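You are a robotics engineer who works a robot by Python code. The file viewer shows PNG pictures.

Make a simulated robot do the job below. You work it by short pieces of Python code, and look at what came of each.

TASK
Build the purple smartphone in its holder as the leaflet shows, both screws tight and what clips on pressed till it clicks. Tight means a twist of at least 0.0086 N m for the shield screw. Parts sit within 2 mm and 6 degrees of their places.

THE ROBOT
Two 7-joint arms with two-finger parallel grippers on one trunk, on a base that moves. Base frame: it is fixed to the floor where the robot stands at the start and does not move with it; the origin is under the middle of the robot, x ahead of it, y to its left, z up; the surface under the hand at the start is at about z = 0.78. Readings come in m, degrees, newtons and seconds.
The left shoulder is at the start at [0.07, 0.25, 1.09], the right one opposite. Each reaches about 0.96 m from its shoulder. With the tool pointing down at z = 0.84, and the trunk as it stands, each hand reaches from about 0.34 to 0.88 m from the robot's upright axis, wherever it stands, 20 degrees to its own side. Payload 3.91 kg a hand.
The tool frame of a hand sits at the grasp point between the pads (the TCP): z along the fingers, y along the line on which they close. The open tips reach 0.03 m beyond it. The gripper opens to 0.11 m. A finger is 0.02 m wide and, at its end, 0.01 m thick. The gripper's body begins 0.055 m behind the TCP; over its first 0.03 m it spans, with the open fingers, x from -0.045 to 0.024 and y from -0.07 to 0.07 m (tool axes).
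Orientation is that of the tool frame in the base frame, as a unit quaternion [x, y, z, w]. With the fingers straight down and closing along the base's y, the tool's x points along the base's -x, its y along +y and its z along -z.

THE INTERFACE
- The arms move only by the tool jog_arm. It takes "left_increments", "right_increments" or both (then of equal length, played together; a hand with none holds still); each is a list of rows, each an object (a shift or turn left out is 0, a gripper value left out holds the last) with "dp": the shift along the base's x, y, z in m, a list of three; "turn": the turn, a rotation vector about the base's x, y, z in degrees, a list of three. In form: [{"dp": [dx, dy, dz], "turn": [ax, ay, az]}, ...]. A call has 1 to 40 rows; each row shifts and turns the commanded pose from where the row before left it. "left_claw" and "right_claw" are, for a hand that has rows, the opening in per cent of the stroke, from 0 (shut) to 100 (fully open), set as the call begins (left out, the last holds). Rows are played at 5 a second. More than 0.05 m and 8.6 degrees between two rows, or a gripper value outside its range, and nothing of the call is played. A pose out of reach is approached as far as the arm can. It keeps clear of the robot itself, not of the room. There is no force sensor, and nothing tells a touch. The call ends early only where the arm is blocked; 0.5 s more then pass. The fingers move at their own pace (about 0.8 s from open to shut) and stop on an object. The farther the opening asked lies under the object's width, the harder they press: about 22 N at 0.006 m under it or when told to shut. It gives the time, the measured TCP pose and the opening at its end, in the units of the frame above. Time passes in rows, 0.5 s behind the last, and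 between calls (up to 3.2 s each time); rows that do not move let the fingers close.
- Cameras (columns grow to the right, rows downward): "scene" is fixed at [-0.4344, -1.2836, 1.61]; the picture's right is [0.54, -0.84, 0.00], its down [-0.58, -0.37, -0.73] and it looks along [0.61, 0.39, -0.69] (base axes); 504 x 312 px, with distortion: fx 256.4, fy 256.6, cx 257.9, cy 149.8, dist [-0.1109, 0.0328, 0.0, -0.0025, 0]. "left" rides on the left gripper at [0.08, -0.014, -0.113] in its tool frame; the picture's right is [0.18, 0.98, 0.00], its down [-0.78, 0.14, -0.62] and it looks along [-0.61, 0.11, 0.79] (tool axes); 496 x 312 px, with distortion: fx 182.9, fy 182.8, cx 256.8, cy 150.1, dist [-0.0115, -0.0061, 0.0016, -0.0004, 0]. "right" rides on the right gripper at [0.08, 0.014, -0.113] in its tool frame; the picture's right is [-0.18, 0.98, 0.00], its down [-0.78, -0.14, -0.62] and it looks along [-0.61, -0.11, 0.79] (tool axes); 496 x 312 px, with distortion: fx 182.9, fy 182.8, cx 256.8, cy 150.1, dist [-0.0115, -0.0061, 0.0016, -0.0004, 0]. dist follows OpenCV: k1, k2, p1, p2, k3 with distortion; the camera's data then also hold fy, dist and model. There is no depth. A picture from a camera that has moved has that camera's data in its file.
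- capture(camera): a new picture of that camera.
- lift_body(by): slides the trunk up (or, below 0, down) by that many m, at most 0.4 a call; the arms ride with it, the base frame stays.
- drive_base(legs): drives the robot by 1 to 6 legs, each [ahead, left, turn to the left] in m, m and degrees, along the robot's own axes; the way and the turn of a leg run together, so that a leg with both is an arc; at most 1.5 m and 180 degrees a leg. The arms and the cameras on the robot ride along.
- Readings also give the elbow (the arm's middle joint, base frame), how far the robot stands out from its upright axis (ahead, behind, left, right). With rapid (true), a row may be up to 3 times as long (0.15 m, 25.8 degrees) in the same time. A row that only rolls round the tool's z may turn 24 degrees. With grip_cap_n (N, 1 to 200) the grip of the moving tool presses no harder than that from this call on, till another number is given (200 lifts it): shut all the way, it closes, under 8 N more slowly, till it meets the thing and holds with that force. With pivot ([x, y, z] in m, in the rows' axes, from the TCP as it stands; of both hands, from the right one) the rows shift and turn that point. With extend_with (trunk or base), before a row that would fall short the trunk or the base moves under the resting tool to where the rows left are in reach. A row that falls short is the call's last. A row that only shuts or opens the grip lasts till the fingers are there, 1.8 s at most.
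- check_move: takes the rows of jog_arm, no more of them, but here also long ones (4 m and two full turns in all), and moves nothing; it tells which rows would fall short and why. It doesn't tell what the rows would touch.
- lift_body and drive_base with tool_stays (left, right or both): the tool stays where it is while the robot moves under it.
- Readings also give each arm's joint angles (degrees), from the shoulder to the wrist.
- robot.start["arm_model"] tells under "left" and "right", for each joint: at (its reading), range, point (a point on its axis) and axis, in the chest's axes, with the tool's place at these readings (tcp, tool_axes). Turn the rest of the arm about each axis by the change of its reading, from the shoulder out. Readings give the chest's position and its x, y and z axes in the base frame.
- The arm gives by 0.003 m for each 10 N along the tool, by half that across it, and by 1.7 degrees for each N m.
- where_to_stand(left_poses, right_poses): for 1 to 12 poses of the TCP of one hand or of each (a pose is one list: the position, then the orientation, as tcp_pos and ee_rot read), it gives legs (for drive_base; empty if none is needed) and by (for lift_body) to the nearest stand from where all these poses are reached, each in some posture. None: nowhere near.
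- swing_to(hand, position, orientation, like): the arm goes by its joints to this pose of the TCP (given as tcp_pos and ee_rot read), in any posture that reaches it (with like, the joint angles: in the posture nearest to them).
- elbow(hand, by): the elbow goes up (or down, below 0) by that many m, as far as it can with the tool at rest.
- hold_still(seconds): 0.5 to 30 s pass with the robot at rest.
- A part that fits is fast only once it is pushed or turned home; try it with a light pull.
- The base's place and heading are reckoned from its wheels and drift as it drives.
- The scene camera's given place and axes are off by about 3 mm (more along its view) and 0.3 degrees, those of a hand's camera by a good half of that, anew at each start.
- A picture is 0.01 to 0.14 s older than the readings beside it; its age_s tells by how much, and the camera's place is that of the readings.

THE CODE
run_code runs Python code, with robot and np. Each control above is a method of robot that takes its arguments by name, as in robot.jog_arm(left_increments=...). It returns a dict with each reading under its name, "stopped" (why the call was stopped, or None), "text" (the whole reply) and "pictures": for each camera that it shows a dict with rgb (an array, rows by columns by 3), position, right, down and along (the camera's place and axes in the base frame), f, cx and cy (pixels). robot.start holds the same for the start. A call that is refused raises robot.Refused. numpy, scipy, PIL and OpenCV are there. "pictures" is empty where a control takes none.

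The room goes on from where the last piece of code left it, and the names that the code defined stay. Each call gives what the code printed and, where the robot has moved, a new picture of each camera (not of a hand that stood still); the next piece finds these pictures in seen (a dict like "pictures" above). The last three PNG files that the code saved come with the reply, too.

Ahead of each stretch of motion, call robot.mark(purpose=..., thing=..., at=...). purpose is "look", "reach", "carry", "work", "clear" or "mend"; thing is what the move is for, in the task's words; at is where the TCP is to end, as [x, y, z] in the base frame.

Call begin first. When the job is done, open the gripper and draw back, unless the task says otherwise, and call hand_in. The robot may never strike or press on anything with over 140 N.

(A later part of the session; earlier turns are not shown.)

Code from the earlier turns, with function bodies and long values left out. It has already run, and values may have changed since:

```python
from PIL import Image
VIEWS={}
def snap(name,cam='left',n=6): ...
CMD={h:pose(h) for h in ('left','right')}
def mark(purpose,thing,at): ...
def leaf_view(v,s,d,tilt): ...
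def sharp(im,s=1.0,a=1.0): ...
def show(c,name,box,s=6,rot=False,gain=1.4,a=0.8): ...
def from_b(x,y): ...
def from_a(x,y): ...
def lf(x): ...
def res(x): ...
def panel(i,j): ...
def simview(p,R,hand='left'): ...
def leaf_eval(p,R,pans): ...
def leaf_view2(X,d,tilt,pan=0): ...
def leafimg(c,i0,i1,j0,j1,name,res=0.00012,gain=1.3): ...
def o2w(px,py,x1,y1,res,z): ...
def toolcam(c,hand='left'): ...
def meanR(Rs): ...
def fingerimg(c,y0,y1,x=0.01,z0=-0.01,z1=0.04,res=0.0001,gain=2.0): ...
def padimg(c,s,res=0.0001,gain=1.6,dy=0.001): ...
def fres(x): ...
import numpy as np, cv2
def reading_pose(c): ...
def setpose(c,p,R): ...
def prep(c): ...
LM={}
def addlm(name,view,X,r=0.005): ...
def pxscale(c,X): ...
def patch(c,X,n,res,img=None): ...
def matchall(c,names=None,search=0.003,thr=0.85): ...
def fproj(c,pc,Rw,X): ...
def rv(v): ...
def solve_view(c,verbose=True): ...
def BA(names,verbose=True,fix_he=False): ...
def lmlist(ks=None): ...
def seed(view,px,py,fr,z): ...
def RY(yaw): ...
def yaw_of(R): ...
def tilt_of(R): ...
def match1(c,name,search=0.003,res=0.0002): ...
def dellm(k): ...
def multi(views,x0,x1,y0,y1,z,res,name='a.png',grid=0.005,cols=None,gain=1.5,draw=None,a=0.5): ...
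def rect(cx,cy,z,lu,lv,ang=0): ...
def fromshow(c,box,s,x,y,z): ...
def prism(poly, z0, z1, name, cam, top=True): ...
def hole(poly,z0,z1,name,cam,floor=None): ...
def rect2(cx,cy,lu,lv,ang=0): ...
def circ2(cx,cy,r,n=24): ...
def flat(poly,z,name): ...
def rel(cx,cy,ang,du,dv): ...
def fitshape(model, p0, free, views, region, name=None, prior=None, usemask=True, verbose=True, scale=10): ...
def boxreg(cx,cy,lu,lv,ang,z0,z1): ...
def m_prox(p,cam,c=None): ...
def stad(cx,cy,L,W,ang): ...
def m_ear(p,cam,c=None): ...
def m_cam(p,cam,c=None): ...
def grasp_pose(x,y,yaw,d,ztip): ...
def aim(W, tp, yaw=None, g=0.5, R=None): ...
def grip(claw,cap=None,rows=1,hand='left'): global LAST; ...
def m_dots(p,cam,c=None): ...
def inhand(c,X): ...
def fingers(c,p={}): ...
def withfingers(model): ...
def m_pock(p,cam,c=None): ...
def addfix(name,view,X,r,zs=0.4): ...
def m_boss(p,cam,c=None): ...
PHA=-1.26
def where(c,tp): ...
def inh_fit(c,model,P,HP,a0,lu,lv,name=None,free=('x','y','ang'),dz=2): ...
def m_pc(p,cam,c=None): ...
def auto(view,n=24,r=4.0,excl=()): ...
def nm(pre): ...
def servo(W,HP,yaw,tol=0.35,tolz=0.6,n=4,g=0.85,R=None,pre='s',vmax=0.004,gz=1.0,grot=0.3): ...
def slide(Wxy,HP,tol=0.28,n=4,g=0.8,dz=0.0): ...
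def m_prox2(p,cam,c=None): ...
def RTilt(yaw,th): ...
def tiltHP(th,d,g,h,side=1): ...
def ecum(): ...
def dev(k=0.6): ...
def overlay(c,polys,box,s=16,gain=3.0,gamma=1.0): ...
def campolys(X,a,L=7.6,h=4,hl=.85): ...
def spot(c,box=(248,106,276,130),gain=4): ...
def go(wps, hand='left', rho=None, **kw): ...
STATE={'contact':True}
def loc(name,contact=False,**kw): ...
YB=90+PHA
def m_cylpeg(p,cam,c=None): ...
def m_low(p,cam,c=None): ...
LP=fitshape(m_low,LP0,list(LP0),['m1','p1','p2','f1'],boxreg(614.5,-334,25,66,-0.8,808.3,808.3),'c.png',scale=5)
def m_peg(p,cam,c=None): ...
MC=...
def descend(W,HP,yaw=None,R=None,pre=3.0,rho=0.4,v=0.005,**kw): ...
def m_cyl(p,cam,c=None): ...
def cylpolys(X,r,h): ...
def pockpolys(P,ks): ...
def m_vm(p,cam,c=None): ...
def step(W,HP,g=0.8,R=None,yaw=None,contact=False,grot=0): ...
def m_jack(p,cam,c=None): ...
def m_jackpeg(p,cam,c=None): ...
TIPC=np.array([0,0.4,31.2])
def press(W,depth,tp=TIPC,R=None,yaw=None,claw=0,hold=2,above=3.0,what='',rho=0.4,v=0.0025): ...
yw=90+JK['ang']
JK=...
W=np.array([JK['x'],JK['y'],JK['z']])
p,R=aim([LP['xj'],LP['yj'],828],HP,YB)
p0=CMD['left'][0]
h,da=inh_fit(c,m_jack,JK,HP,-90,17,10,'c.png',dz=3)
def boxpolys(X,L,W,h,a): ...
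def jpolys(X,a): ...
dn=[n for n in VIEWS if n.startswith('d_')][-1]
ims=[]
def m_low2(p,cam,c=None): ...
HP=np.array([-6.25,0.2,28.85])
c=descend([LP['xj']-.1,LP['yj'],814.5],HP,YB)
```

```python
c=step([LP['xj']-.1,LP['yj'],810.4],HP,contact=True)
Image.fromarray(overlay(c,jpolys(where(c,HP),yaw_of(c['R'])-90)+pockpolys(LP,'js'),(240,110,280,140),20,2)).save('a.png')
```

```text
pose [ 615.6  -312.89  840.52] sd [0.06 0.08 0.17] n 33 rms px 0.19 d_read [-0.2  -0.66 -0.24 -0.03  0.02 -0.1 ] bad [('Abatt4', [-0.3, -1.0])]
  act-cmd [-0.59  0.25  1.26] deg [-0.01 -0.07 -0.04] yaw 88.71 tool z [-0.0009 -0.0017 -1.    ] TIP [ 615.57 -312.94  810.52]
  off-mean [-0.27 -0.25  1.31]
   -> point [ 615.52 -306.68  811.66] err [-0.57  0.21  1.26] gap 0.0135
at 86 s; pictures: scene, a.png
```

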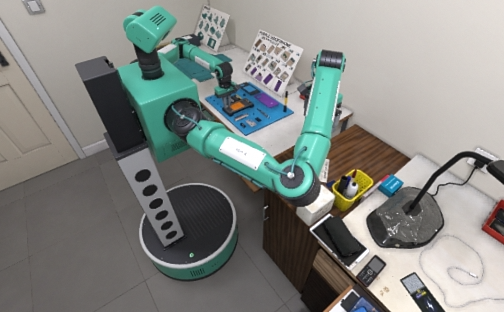

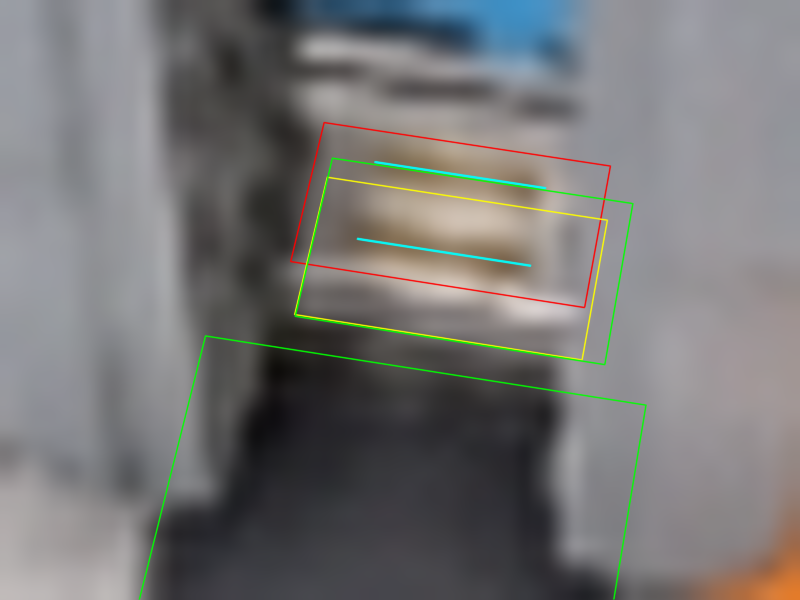

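```python
p,R=CMD['left']
go([(p+[0.0006,-0.0001,0],None)],quiet=True)
c=loc(nm('s'),contact=True); print(where(c,HP).round(2))
Image.fromarray(overlay(c,jpolys(where(c,HP),yaw_of(c['R'])-90)+pockpolys(LP,'js'),(240,110,280,140),20,2)).save('a.png')
```

```text
pose [ 615.75 -312.77  840.36] sd [0.07 0.08 0.17] n 34 rms px 0.21 d_read [-0.11 -0.65 -0.25 -0.01 -0.03 -0.1 ] bad [('Abatt4', [-0.3, -1.0])]
  act-cmd [-0.45  0.21 -0.16] deg [0.01 0.06 0.  ] yaw 88.71 tool z [-0.002  -0.0016 -1.    ] TIP [ 615.69 -312.82  810.36]
  off-mean [-0.72 -0.03  1.15]
[ 615.63 -306.56  811.5 ]
at 86 s; pictures: scene, a.png
```

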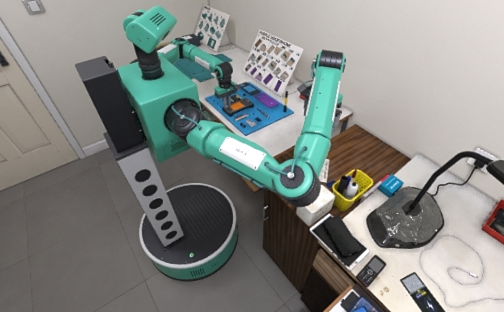

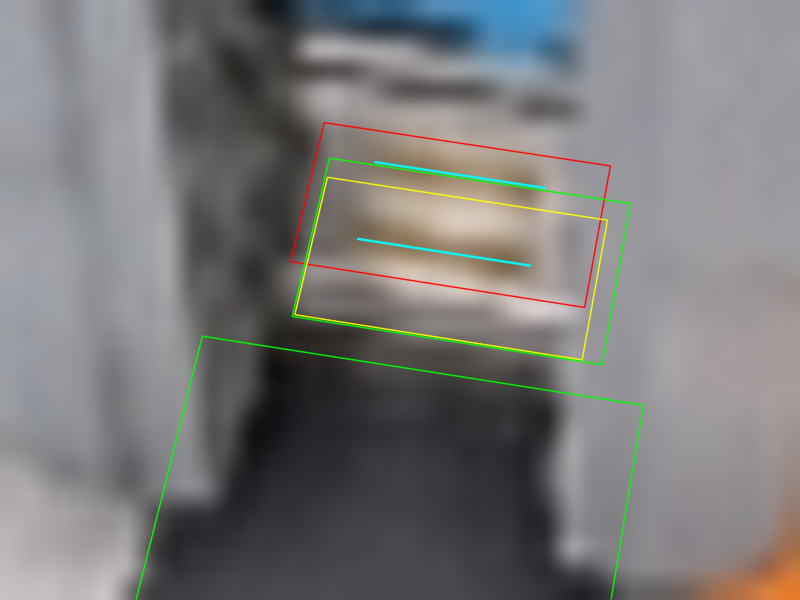

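```python
p,R=CMD['left']
mark('clear','the white socket part',p+[0,0,0.01])
grip(15.3)
go([(p+[0,0,0.004],None,0.004),(p+[0,0.002,0.011],None)],rho=1,quiet=True)
c=loc('j6')
X=np.array([LP['xj'],LP['yj'],810.3])
Image.fromarray(np.hstack([overlay(c,[],(240,102,284,136),16,2),overlay(c,jpolys(X,PHA)[2:]+boxpolys(X,13.5,7.6,2.2,PHA)+pockpolys(LP,'s'),(240,102,284,136),16,2)])).save('a.png')
```

```text
t=86.4 gap 0.0165 None
pose [ 617.15 -311.46  852.13] sd [0.08 0.09 0.2 ] n 37 rms px 0.24 d_read [ 0.06 -0.81  0.33  0.01  0.16  0.02] bad []
  act-cmd [ 1.4  -0.69  0.77] deg [0.06 0.28 0.11] yaw 88.82 tool z [-0.0068 -0.0005 -1.    ] TIP [ 616.94 -311.48  822.13]
  off-mean [ 0.67 -0.73  0.77]
at 87 s; pictures: scene, left, a.png
```

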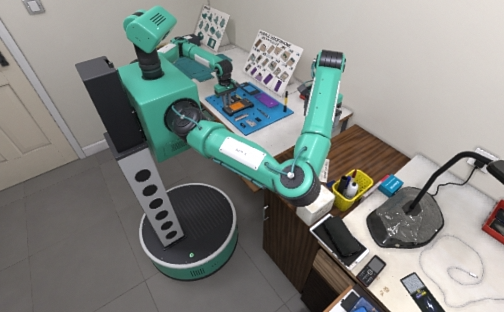

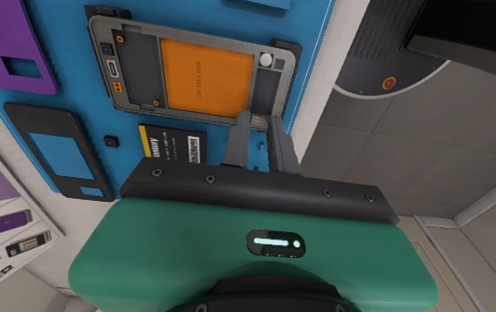

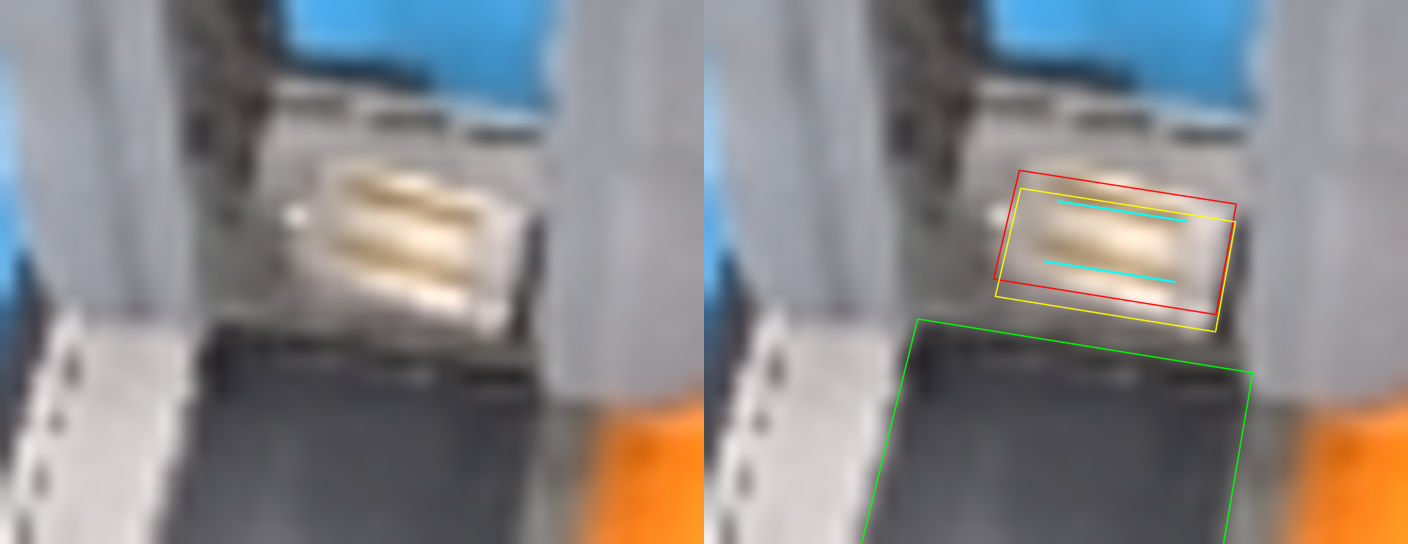

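```python
p,R=aim([614.5,-309,816.5],TIPC,YB,g=0.3)
mark('mend','the white socket part',p+[0.002,0,-0.006])
go([(p,R)],claw=0,hold=2,grip_cap_n=200,rho=0.4,quiet=True)
go([(p+[0,0,-0.0042],None,0.0021),(p+[0.002,0,-0.0055],None,0.0008),(p+[0.002,0,-0.0075],None,0.002)],quiet=True)
c=loc(nm('press'),contact=True); print(where(c,TIPC).round(2))
```

```text
pose [ 617.17 -308.84  841.75] sd [0.07 0.08 0.2 ] n 37 rms px 0.26 d_read [ 0.45 -0.08 -0.49 -0.02  0.29  0.01] bad [('Abatt4', [0.1, -1.1])]
  act-cmd [0.12 0.15 1.56] deg [-0.32 -0.28  0.  ] yaw 88.80 tool z [ 0.0001 -0.0059 -1.    ] TIP [ 617.17 -309.02  811.75]
  off-mean [ 0.34 -0.14  1.86]
[ 616.77 -309.02  810.55]
at 90 s; pictures: scene, left
```

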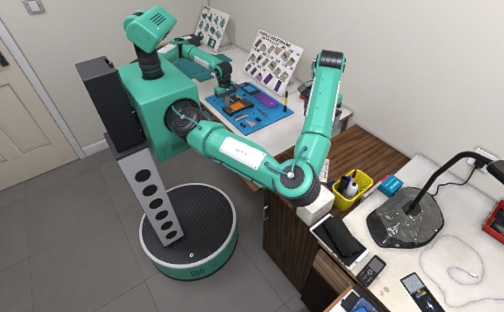

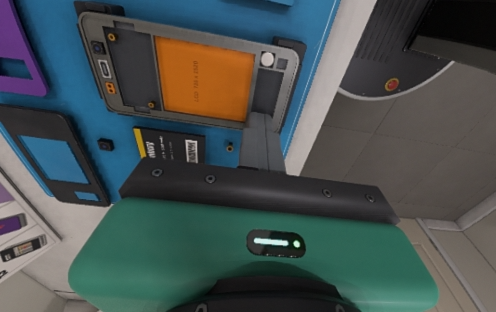

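```python
p0,R0=CMD['left']
mark('work','the white socket part',p0)
go([(p0+[0,0,-0.0012],None)],quiet=True)
STATE['contact']=True
HP=np.array([5.0,0.3,29.45]); W=np.array([MC['x'],MC['y'],MC['z']])
p,R=aim(W+[0,0,18],HP,YB)
mark('reach','the brass microphone',p)
go([(p0+[0,0,0.004],None,0.005),(p0+[0.006,0.014,0.012],None,0.015),(p,R,0.015)],rho=0.2,claw=11)
c=loc('mi1',ba=1)
print(where(c,HP))
show(c,'a.png',(200,10,360,140),8,True,gain=1.4)
```

```text
t=91.9 p [ 0.6418 -0.2594  0.8462] err mm [ 0.3 -0.7  1.3] deg [-0.12 -0.21  0.04] gap 0.0121 q [82.9, 51.7, -91.2, 125.1, -97.7, 86.6, -17.8]
pose [ 642.17 -259.71  846.23] sd [0.11 0.13 0.26] n 21 rms px 0.16 d_read [-0.6  -0.39  0.69 -0.03  0.07  0.07] bad []
  act-cmd [ 0.66 -0.99  1.35] deg [-0.14 -0.07  0.12] yaw 88.89 tool z [ 0.0012 -0.0053 -1.    ] TIP [ 642.2  -259.87  816.23]
  off-mean [ 0.72 -1.02  1.35]
[ 641.80480697 -264.86186832  816.80630886]
at 92 s; pictures: scene, left, a.png
```

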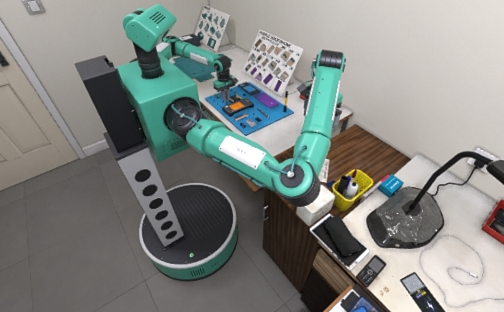

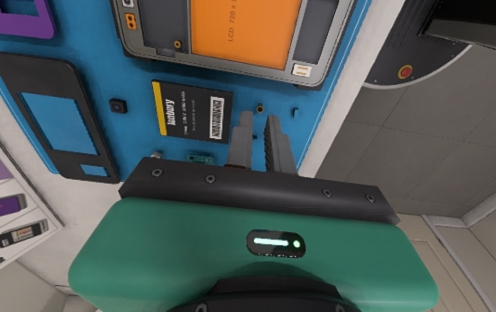

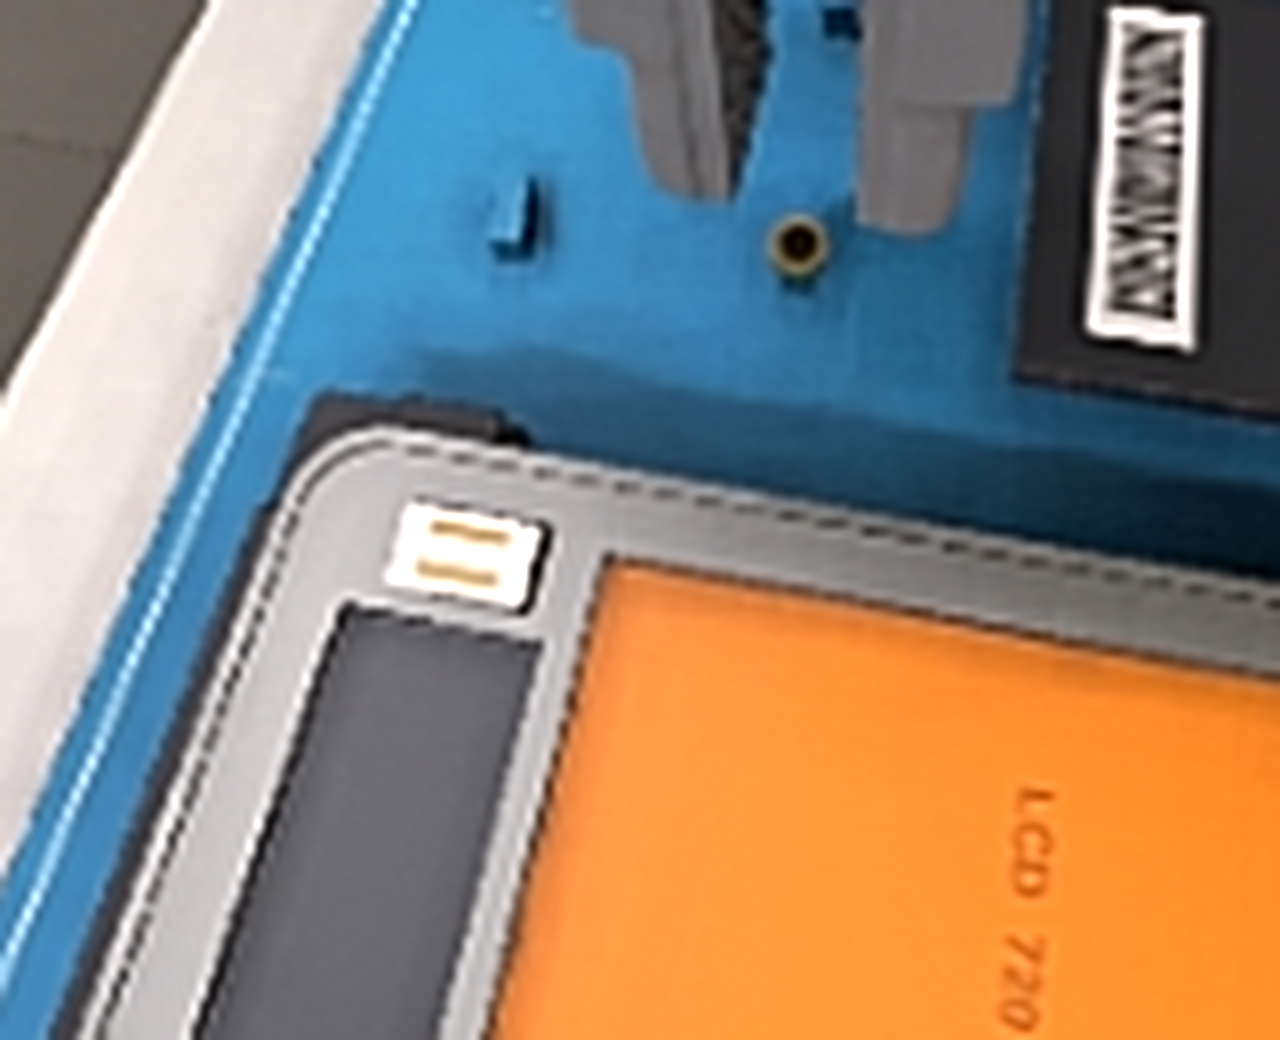

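```python
q=fitshape(m_jack,JK|dict(x=616.3,y=-306.9,z=810.3,h=2.2,ang=PHA),['x','y','ang'],['mi1'],boxreg(616.3,-306.9,14,8,0,810,810.3))
addfix('jackp','mi1',[q['x'],q['y'],810.35],5)
auto('mi1'); LM['mic']['on']=False
q=fitshape(m_cylpeg,MC,['x','y'],['mi1'],boxreg(641.1,-263.8,9,9,0,794,798),usemask=False)
c=descend(W,HP,YB)
q=fitshape(m_cylpeg,MC,['x','y'],[c],boxreg(641.1,-263.8,9,9,0,794,798),usemask=False)
print(inhand(c,[q['x'],q['y'],q['z']]))
```

```text
x=615.49(0.05) y=-307.87(0.04) ang=0.85(0.43) rms 6.0
auto {'batt': 5, 'phone': 10, 'mid': 3, 'cover': 3}
x=641.13(0.04) y=-264.21(0.05) rms 2.7
pose [ 641.04 -258.02  825.93] sd [0.06 0.06 0.14] n 29 rms px 0.15 d_read [ 0.81  0.03  0.61 -0.02 -0.01  0.11] bad []
  act-cmd [-0.45  0.71 -0.95] deg [0.44 0.09 0.12] yaw 88.93 tool z [-0.001  0.005 -1.   ] TIP [ 641.01 -257.87  795.93]
  off-mean [-0.16  0.4  -0.41]
   -> point [ 640.62 -262.86  796.46] err [-0.49  0.94 -0.99] in tool [-0.92  0.5   0.99] gap 0.0121
x=641.00(0.07) y=-264.17(0.09) rms 3.9
[ 6.29821432 -0.10175653 28.45755092]
at 93 s; pictures: scene, left
```

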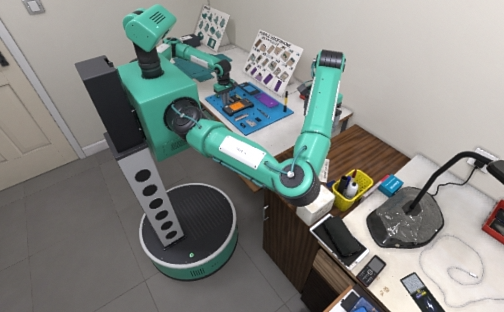

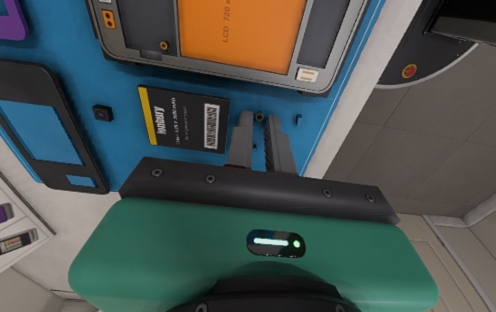

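```python
X=np.array([LP['xj'],LP['yj'],810.3])
multi(['m1','mi1',c],0.60,0.635,-0.325,-0.292,0.8081,0.00007,gain=1.0,draw=[(np.array(P)*1e-3,col) for P,col in pockpolys(LP,'js')+boxpolys(X,13.5,7.6,2.2,PHA)[:1]])
```

```text
at 93 s; pictures: a.png
```

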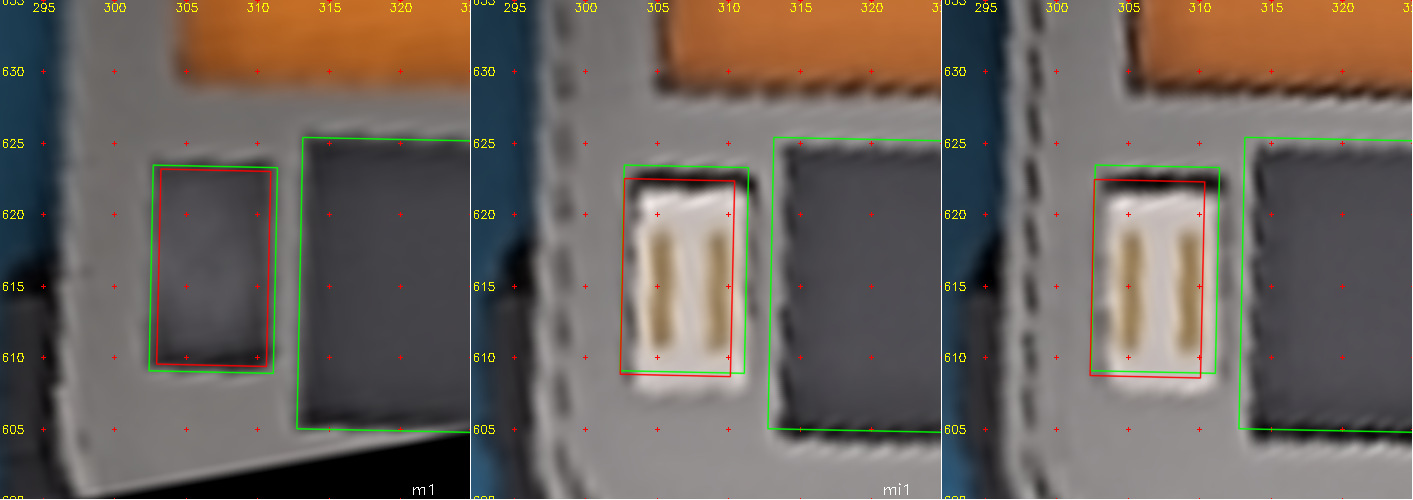

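```python
BC=dict(x=665.2,y=-334.3,W=73.5,L=59.5,ang=-1.1,z=808.15,h=2.6)
def m_bat(p,cam,c=None): return hole(rect2(p['x'],p['y'],p['W'],p['L'],p['ang']),p['z']-p['h'],p['z'],'c',cam)+hole(rect2(*rel(p['x'],p['y'],p['ang'],p.get('su',-50.4),p.get('sv',0)),20.4,40.9,p['ang']),p['z']-p['h'],p['z'],'s',cam)
BC=fitshape(m_bat,BC|dict(su=-50.4,sv=0),['x','y','W','L','ang','z','su','sv'],['m1','p2','j4','f1'],boxreg(665,-334,76.5,64,-1.1,808,808),'a.png',scale=4)
prs=[n for n in VIEWS if n.startswith('press')]
for v in ['m1','m2','p2','e7','e9','f1','v4','v6',prs[0],'j1','j4','j6',prs[1],'mi1']:
    print(v,end=' '); fitshape(m_bat,BC,['x','y','ang'],[v],boxreg(665,-334,76.5,64,-1.1,808,808))
```

```text
x=664.98(0.01) y=-334.28(0.01) W=71.83(0.03) L=58.01(0.03) ang=-1.05(0.02) z=808.14(0.02) su=-49.45(0.06) sv=-0.46(0.42) rms 4.7
m1 x=665.06(0.03) y=-334.25(0.02) ang=-0.98(0.05) rms 5.3
m2 x=664.73(0.03) y=-333.71(0.04) ang=-1.31(0.09) rms 6.8
p2 x=664.76(0.04) y=-334.60(0.04) ang=-0.94(0.10) rms 3.7
e7 x=664.95(0.03) y=-334.37(0.01) ang=-1.05(0.04) rms 5.0
e9 x=664.75(0.05) y=-334.27(0.02) ang=-1.03(0.05) rms 5.0
f1 x=664.97(0.02) y=-334.33(0.02) ang=-1.07(0.04) rms 4.1
v4 x=665.04(0.04) y=-334.52(0.03) ang=-0.95(0.07) rms 5.6
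v6 x=665.01(0.05) y=-334.48(0.03) ang=-1.06(0.07) rms 5.1
press_12 x=665.05(0.04) y=-334.52(0.03) ang=-1.06(0.06) rms 5.2
j1 x=664.92(0.02) y=-334.81(0.03) ang=-0.84(0.06) rms 5.5
j4 x=664.99(0.02) y=-334.22(0.02) ang=-1.05(0.04) rms 4.5
j6 x=664.97(0.02) y=-334.30(0.02) ang=-0.89(0.04) rms 5.0
press_17 x=665.03(0.02) y=-334.37(0.02) ang=-0.80(0.04) rms 5.1
mi1 x=664.79(0.02) y=-334.94(0.02) ang=-0.74(0.05) rms 5.6
at 93 s; pictures: a.png
```

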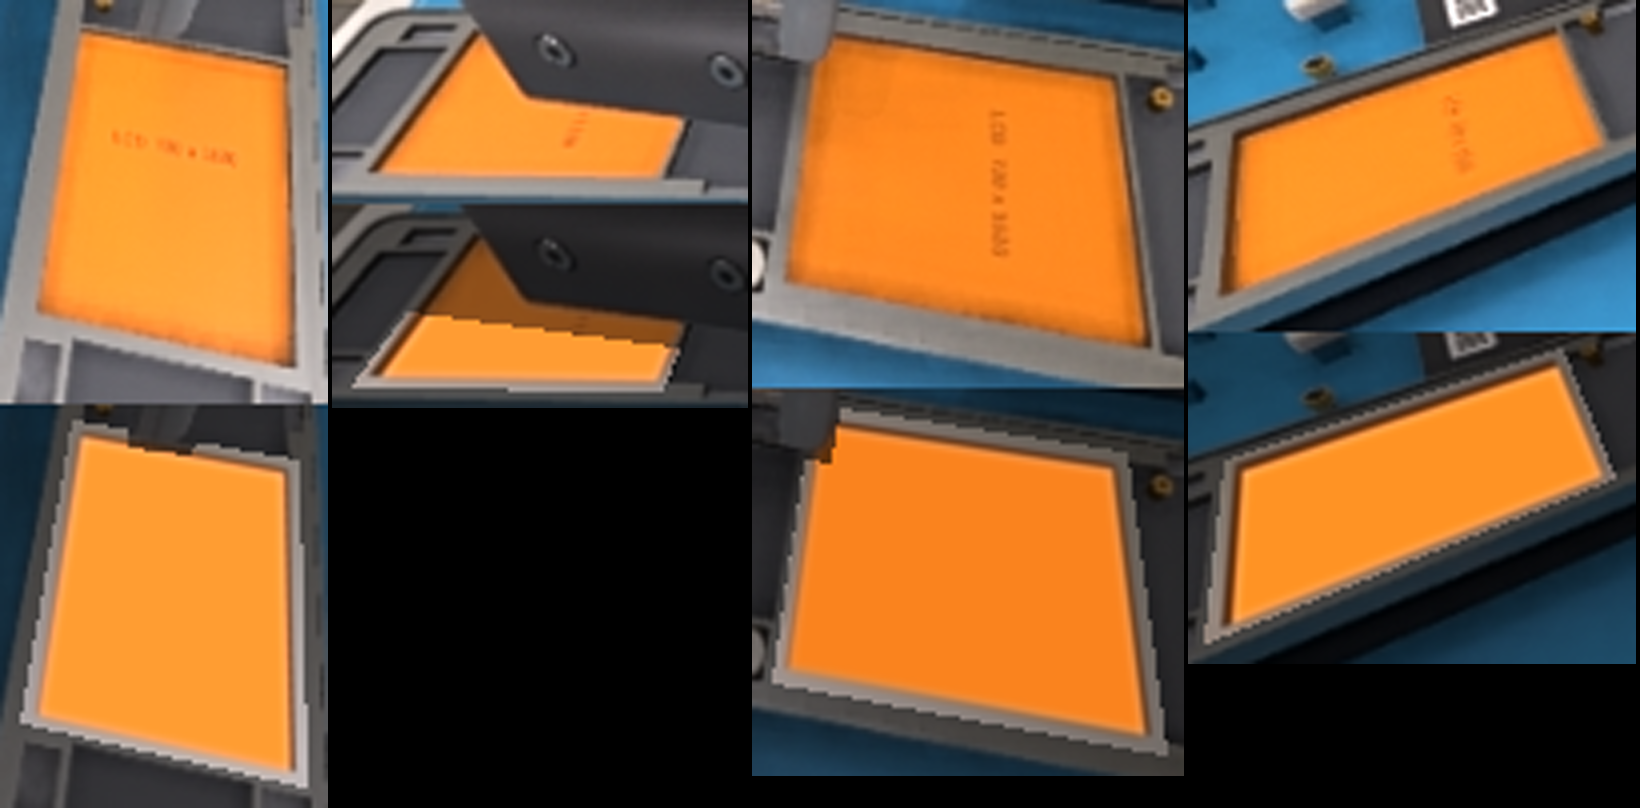

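```python
W=np.array([q['x'],q['y'],q['z']]) if False else np.array([641.05,-264.17,MC['z']])
p,R=aim(W,[5.3,0.3,29.3],YB,g=0)
mark('reach','the brass microphone',p)
go([(p,R)],quiet=True,hold=1)
c=loc('mi2'); pre=inhand(c,W); print('pre',pre)
```

```text
pose [ 641.95 -258.74  826.35] sd [0.06 0.06 0.14] n 30 rms px 0.16 d_read [ 0.74 -0.9   0.53 -0.04 -0.02  0.05] bad []
  act-cmd [ 0.48  0.28 -0.42] deg [-0.02 -0.03 -0.01] yaw 88.92 tool z [-0.0004  0.0048 -1.    ] TIP [ 641.94 -258.6   796.35]
  off-mean [ 0.32  0.68 -0.83]
pre [ 5.58045616  0.78371357 28.88137433]
at 94 s; pictures: scene
```

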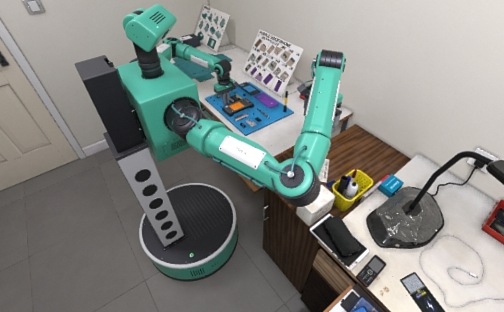

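```python
grip(0,4)
c=loc('mi3'); post=inhand(c,W); print('post',post)
def m_ring(p,cam,c=None): return flat(circ2(p['x'],p['y'],p['r']),p['z'],'t')+flat(circ2(p['x'],p['y'],p['r1']),p['z'],'i')
def ringfit(c,hp,name=None):
    X=where(c,hp); q=fitshape(lambda p,cam,c=None:flat(circ2(p['x'],p['y'],2.39),p['z'],'i'),dict(x=X[0],y=X[1],z=X[2]),['x','y'],[c],np.c_[circ2(X[0],X[1],2.9),np.full(24,X[2])],name,usemask=False,verbose=False,scale=16)
    X=np.array([q['x'],q['y'],q['z']]); q=fitshape(lambda p,cam,c=None:flat(circ2(p['x'],p['y'],2.39),p['z'],'i'),q,['x','y'],[c],np.c_[circ2(X[0],X[1],2.9),np.full(24,X[2])],name,usemask=False,verbose=False,scale=16)
    return inhand(c,[q['x'],q['y'],q['z']])
print(ringfit(VIEWS['mi2'],pre),ringfit(c,[post[0]-.5,0.3,post[2]]))
ims=[]
for n,hp in [('mi2',pre),('mi3',post)]:
    v=VIEWS[n]; ims.append(np.vstack([overlay(v,[],(246,104,274,128),18,3),overlay(v,cylpolys(where(v,hp),3.3,3.4),(246,104,274,128),18,3)]))
Image.fromarray(np.hstack(ims)).save('a.png')
```

```text
t=94.5 gap 0.0061 None
pose [ 642.16 -258.74  827.05] sd [0.06 0.06 0.14] n 30 rms px 0.16 d_read [ 0.04  0.12  0.77  0.01 -0.04  0.11] bad []
  act-cmd [0.21 0.   0.7 ] deg [ 0.04  0.12 -0.  ] yaw 88.91 tool z [-0.0026  0.0055 -1.    ] TIP [ 642.08 -258.58  797.05]
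  off-mean [ 0.36  0.68 -0.13]
post [ 5.60864156  0.92682339 29.57672517]
[ 5.56221161  0.70479208 28.88141916] [ 6.10009434  0.44570785 29.57172345]
at 95 s; pictures: scene, left, a.png
```

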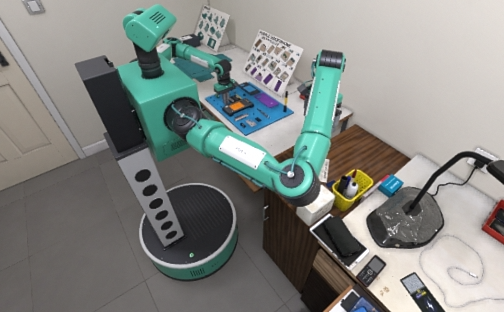

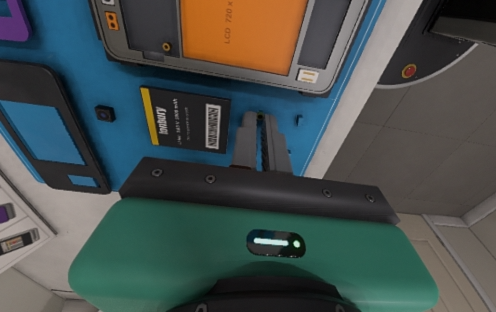

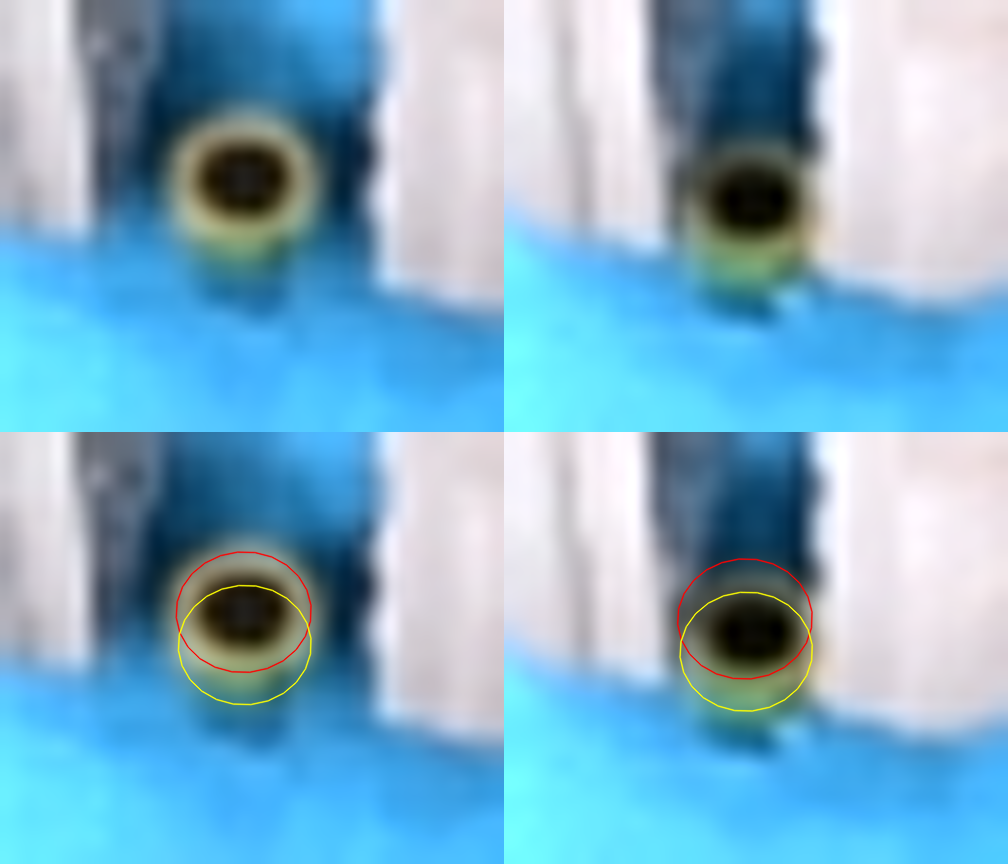

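```python
HP=np.array([6.15,0.45,29.45])
p,R=aim([LP['xm'],LP['ym'],827],HP,YB)
mark('carry','the brass microphone',p)
p0=CMD['left'][0]
go([(p0+[0,0,0.01],None,0.005),(p0+[-0.004,-0.012,0.032],None,0.02),(p,R,0.025)],rho=0.2)
c=loc('mi4',ba=1,search=0.004)
h=ringfit(c,HP); print(h)
def m_m(p,cam,c=None): return hole(rect2(p['xm'],p['ym'],p['Wm'],p['Lm'],p['ang']),p['z']-p['h'],p['z'],'m',cam)
q=fitshape(m_m,LP,['xm','ym'],['mi4'],boxreg(607.3,-360.6,10.5,8.5,0,808.1,808.1),'b.png',usemask=False)
Image.fromarray(np.hstack([overlay(c,[],(236,90,284,128),15,2),overlay(c,cylpolys(where(c,h),3.2,3.4)+pockpolys(LP,'vm'),(236,90,284,128),15,2)])).save('a.png')
```

```text
t=96.6 p [ 0.6058 -0.3535  0.8551] err mm [-2.1 -0.2 -1.4] deg [-0.32 -0.1  -0.02] gap 0.0062 q [83.7, 37.5, -90.8, 127.1, -96.9, 89.2, -1.7]
pose [ 607.12 -353.84  855.25] sd [0.13 0.16 0.28] n 19 rms px 0.16 d_read [ 0.37  0.02 -0.    0.04 -0.03 -0.11] bad [('ped1', [0.8, 0.1])]
  act-cmd [-0.84 -0.55 -1.21] deg [-0.25 -0.12 -0.11] yaw 88.72 tool z [ 0.0007 -0.0016 -1.    ] TIP [ 607.14 -353.88  825.25]
  off-mean [-0.79 -0.41 -1.23]
[ 6.28041064  0.32922047 29.45029289]
xm=607.35(0.12) ym=-359.57(0.07) rms 2.7
at 97 s; pictures: scene, left, b.png, a.png
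```

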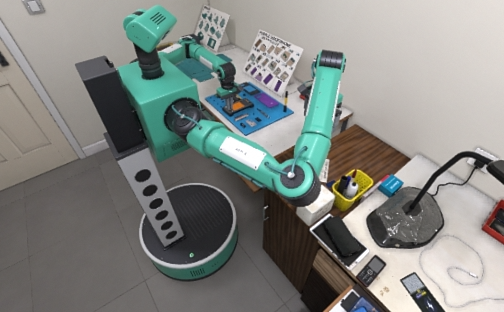

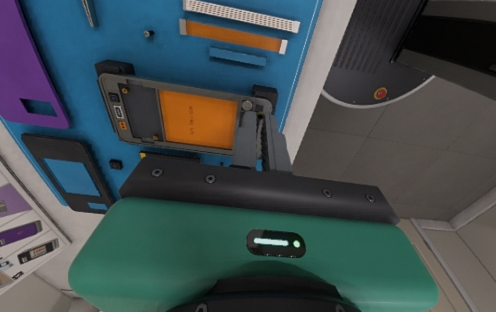

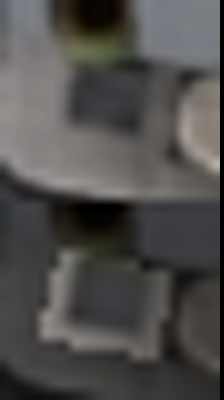

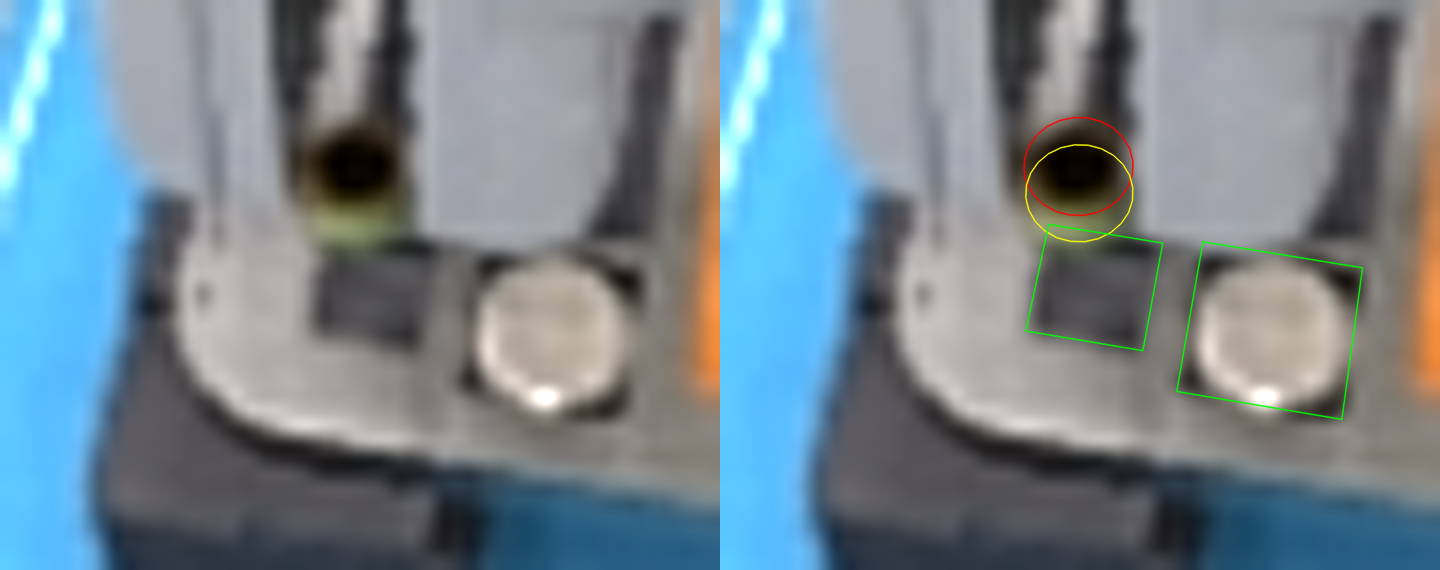

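```python
auto('mi4',excl=('flexW','cover','mid','batt')); addfix('vibm','mi4',[618.9,-361.5,808.4],4.5); addfix('cornm','mi4',[599.5,-366,809.3],4)
HP=np.array([6.25,0.35,29.45]); Wm=np.array([607.35,-359.55,813.0])
mark('carry','the brass microphone',aim(Wm-[0,0,2],HP,YB)[0])
c=descend(Wm,HP,YB)
```

```text
auto {'flexO': 4, 'phone': 10}
pose [ 607.94 -352.73  842.4 ] sd [0.1  0.12 0.22] n 23 rms px 0.16 d_read [ 0.59  1.33  0.18  0.02 -0.02 -0.11] bad []
  act-cmd [ 0.11  0.56 -0.05] deg [ 0.26 -0.15 -0.03] yaw 88.71 tool z [ 0.0029  0.0037 -1.    ] TIP [ 608.02 -352.62  812.4 ]
  off-mean [-0.21  0.52 -0.51]
   -> point [ 607.53 -358.86  812.92] err [ 0.18  0.69 -0.08] in tool [-0.7  -0.17  0.08] gap 0.0062
at 98 s; pictures: scene, left
```

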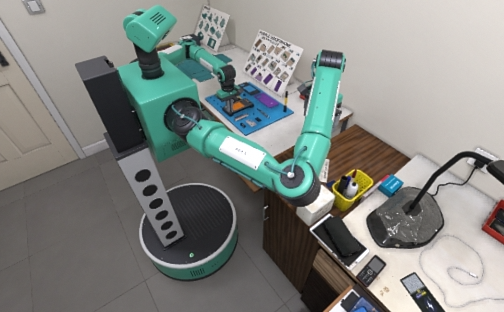

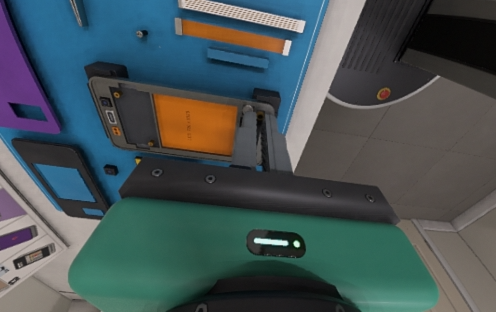

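```python
c=step([607.35,-359.55,810.7],HP,g=0.7,contact=True)
h=ringfit(c,HP); print(h)
Image.fromarray(np.hstack([overlay(c,[],(240,98,280,130),17,2),overlay(c,cylpolys(where(c,HP),3.2,3.4)+pockpolys(LP,'vm'),(240,98,280,130),17,2)])).save('a.png')
```

```text
pose [ 607.96 -353.24  840.63] sd [0.11 0.13 0.24] n 24 rms px 0.19 d_read [ 0.69  0.76  0.19  0.02 -0.02 -0.12] bad []
  act-cmd [ 0.15 -0.03  0.45] deg [ 0.1  -0.01 -0.01] yaw 88.69 tool z [ 0.0031  0.0055 -1.    ] TIP [ 608.05 -353.07  810.63]
  off-mean [-0.06  0.2   0.01]
   -> point [ 607.56 -359.32  811.14] err [0.21 0.23 0.44] gap 0.0062
[ 6.26820453  0.36436285 29.44985608]
at 98 s; pictures: scene, a.png
```

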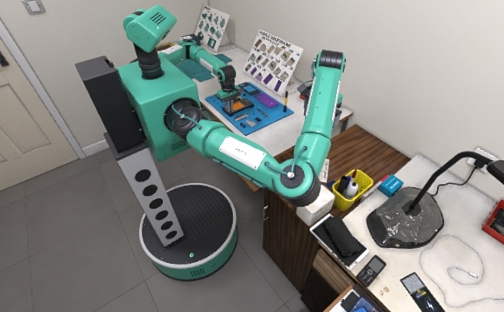

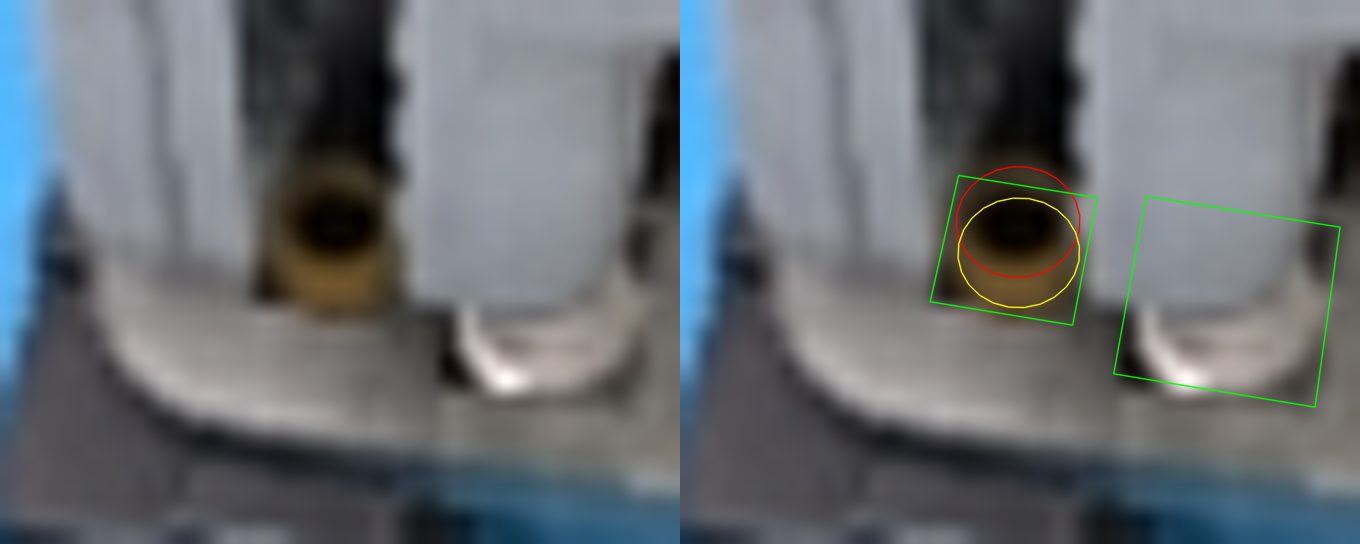

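```python
p,R=CMD['left']
mark('clear','the brass microphone',p+[0,0,0.009])
grip(9)
go([(p+[0,0,0.004],None,0.004),(p+[0,0,0.009],None)],rho=1,quiet=True)
c=loc('mi6')
X=np.array([607.35,-359.55,808.9]); print(where(c,ringfit(c,inhand(c,X))))
Image.fromarray(np.hstack([overlay(c,[],(240,94,280,126),17,2),overlay(c,cylpolys(X,3.2,.8)+pockpolys(LP,'vm'),(240,94,280,126),17,2)])).save('a.png')
```

```text
t=98.9 gap 0.0102 None
pose [ 608.24 -353.82  849.7 ] sd [0.11 0.13 0.22] n 28 rms px 0.17 d_read [ 0.53 -0.2  -0.29  0.06 -0.05 -0.09] bad []
  act-cmd [ 0.28 -0.58  0.07] deg [ 0.05 -0.02  0.03] yaw 88.72 tool z [ 0.0035  0.0063 -1.    ] TIP [ 608.34 -353.63  819.7 ]
  off-mean [ 0.22 -0.37  0.07]
[ 607.31607646 -359.55889586  808.9       ]
at 100 s; pictures: scene, left, a.png
```

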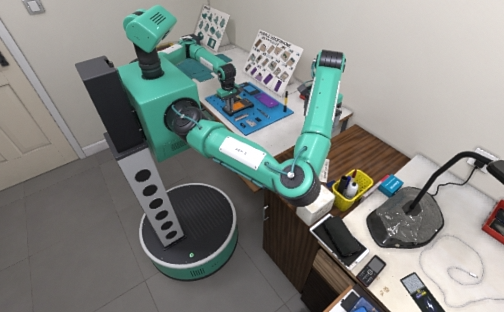

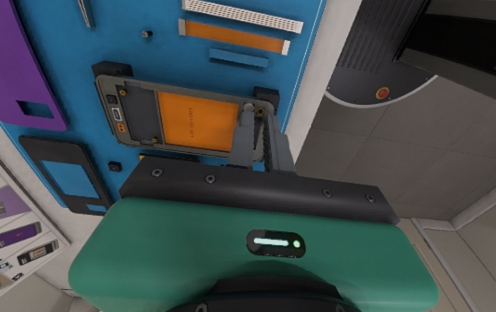

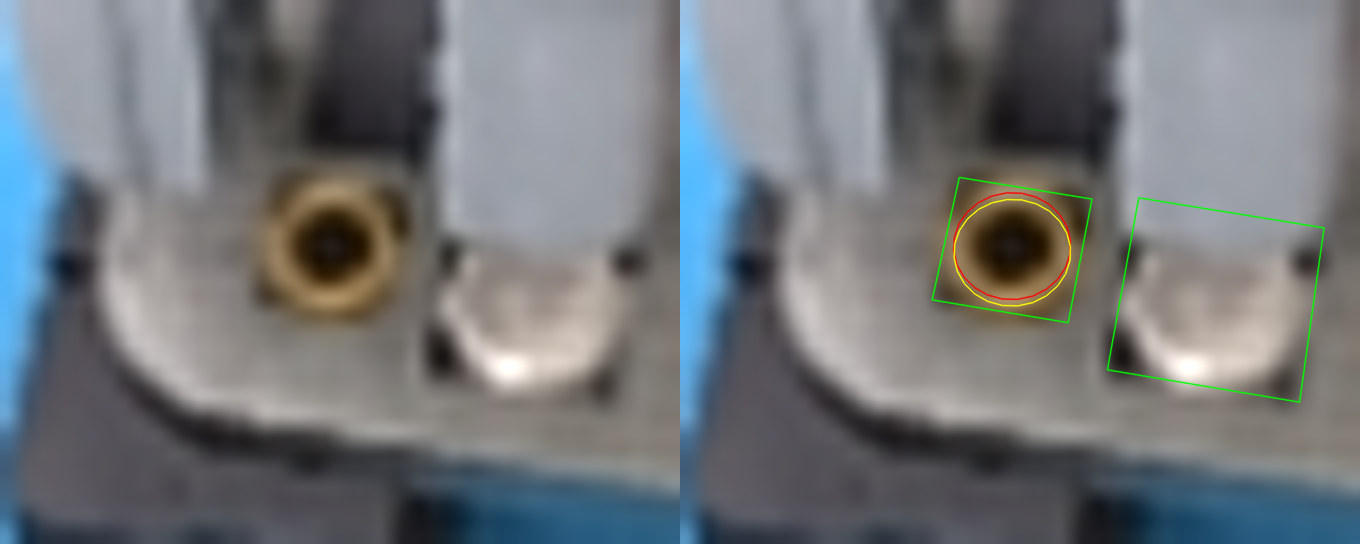

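```python
c=press([613.3,-353.5,808.9],2.8,yaw=YB,what='the brass microphone')
dn=[n for n in VIEWS if n.startswith('d_')]; print(dn)
multi(['m1','v1',dn[0],'e7'],0.625,0.665,-0.185,-0.125,0.7955,0.00008,cols=2,grid=0.005)
```

```text
pose [ 612.55 -353.37  839.99] sd [0.1  0.12 0.22] n 24 rms px 0.19 d_read [ 0.24 -0.36  0.41  0.06 -0.06 -0.07] bad []
  act-cmd [-1.07  0.27  2.69] deg [ 0.1  -0.1   0.01] yaw 88.73 tool z [ 0.0043  0.0062 -1.    ] TIP [ 612.68 -353.19  809.99]
  off-mean [-1.02  0.24  2.7 ]
   -> pressed at [ 612.29 -353.17  808.79] about 9 N
['d_9', 'd_10', 'd_13', 'd_14', 'd_18', 'd_19']
at 101 s; pictures: scene, left, a.png
```

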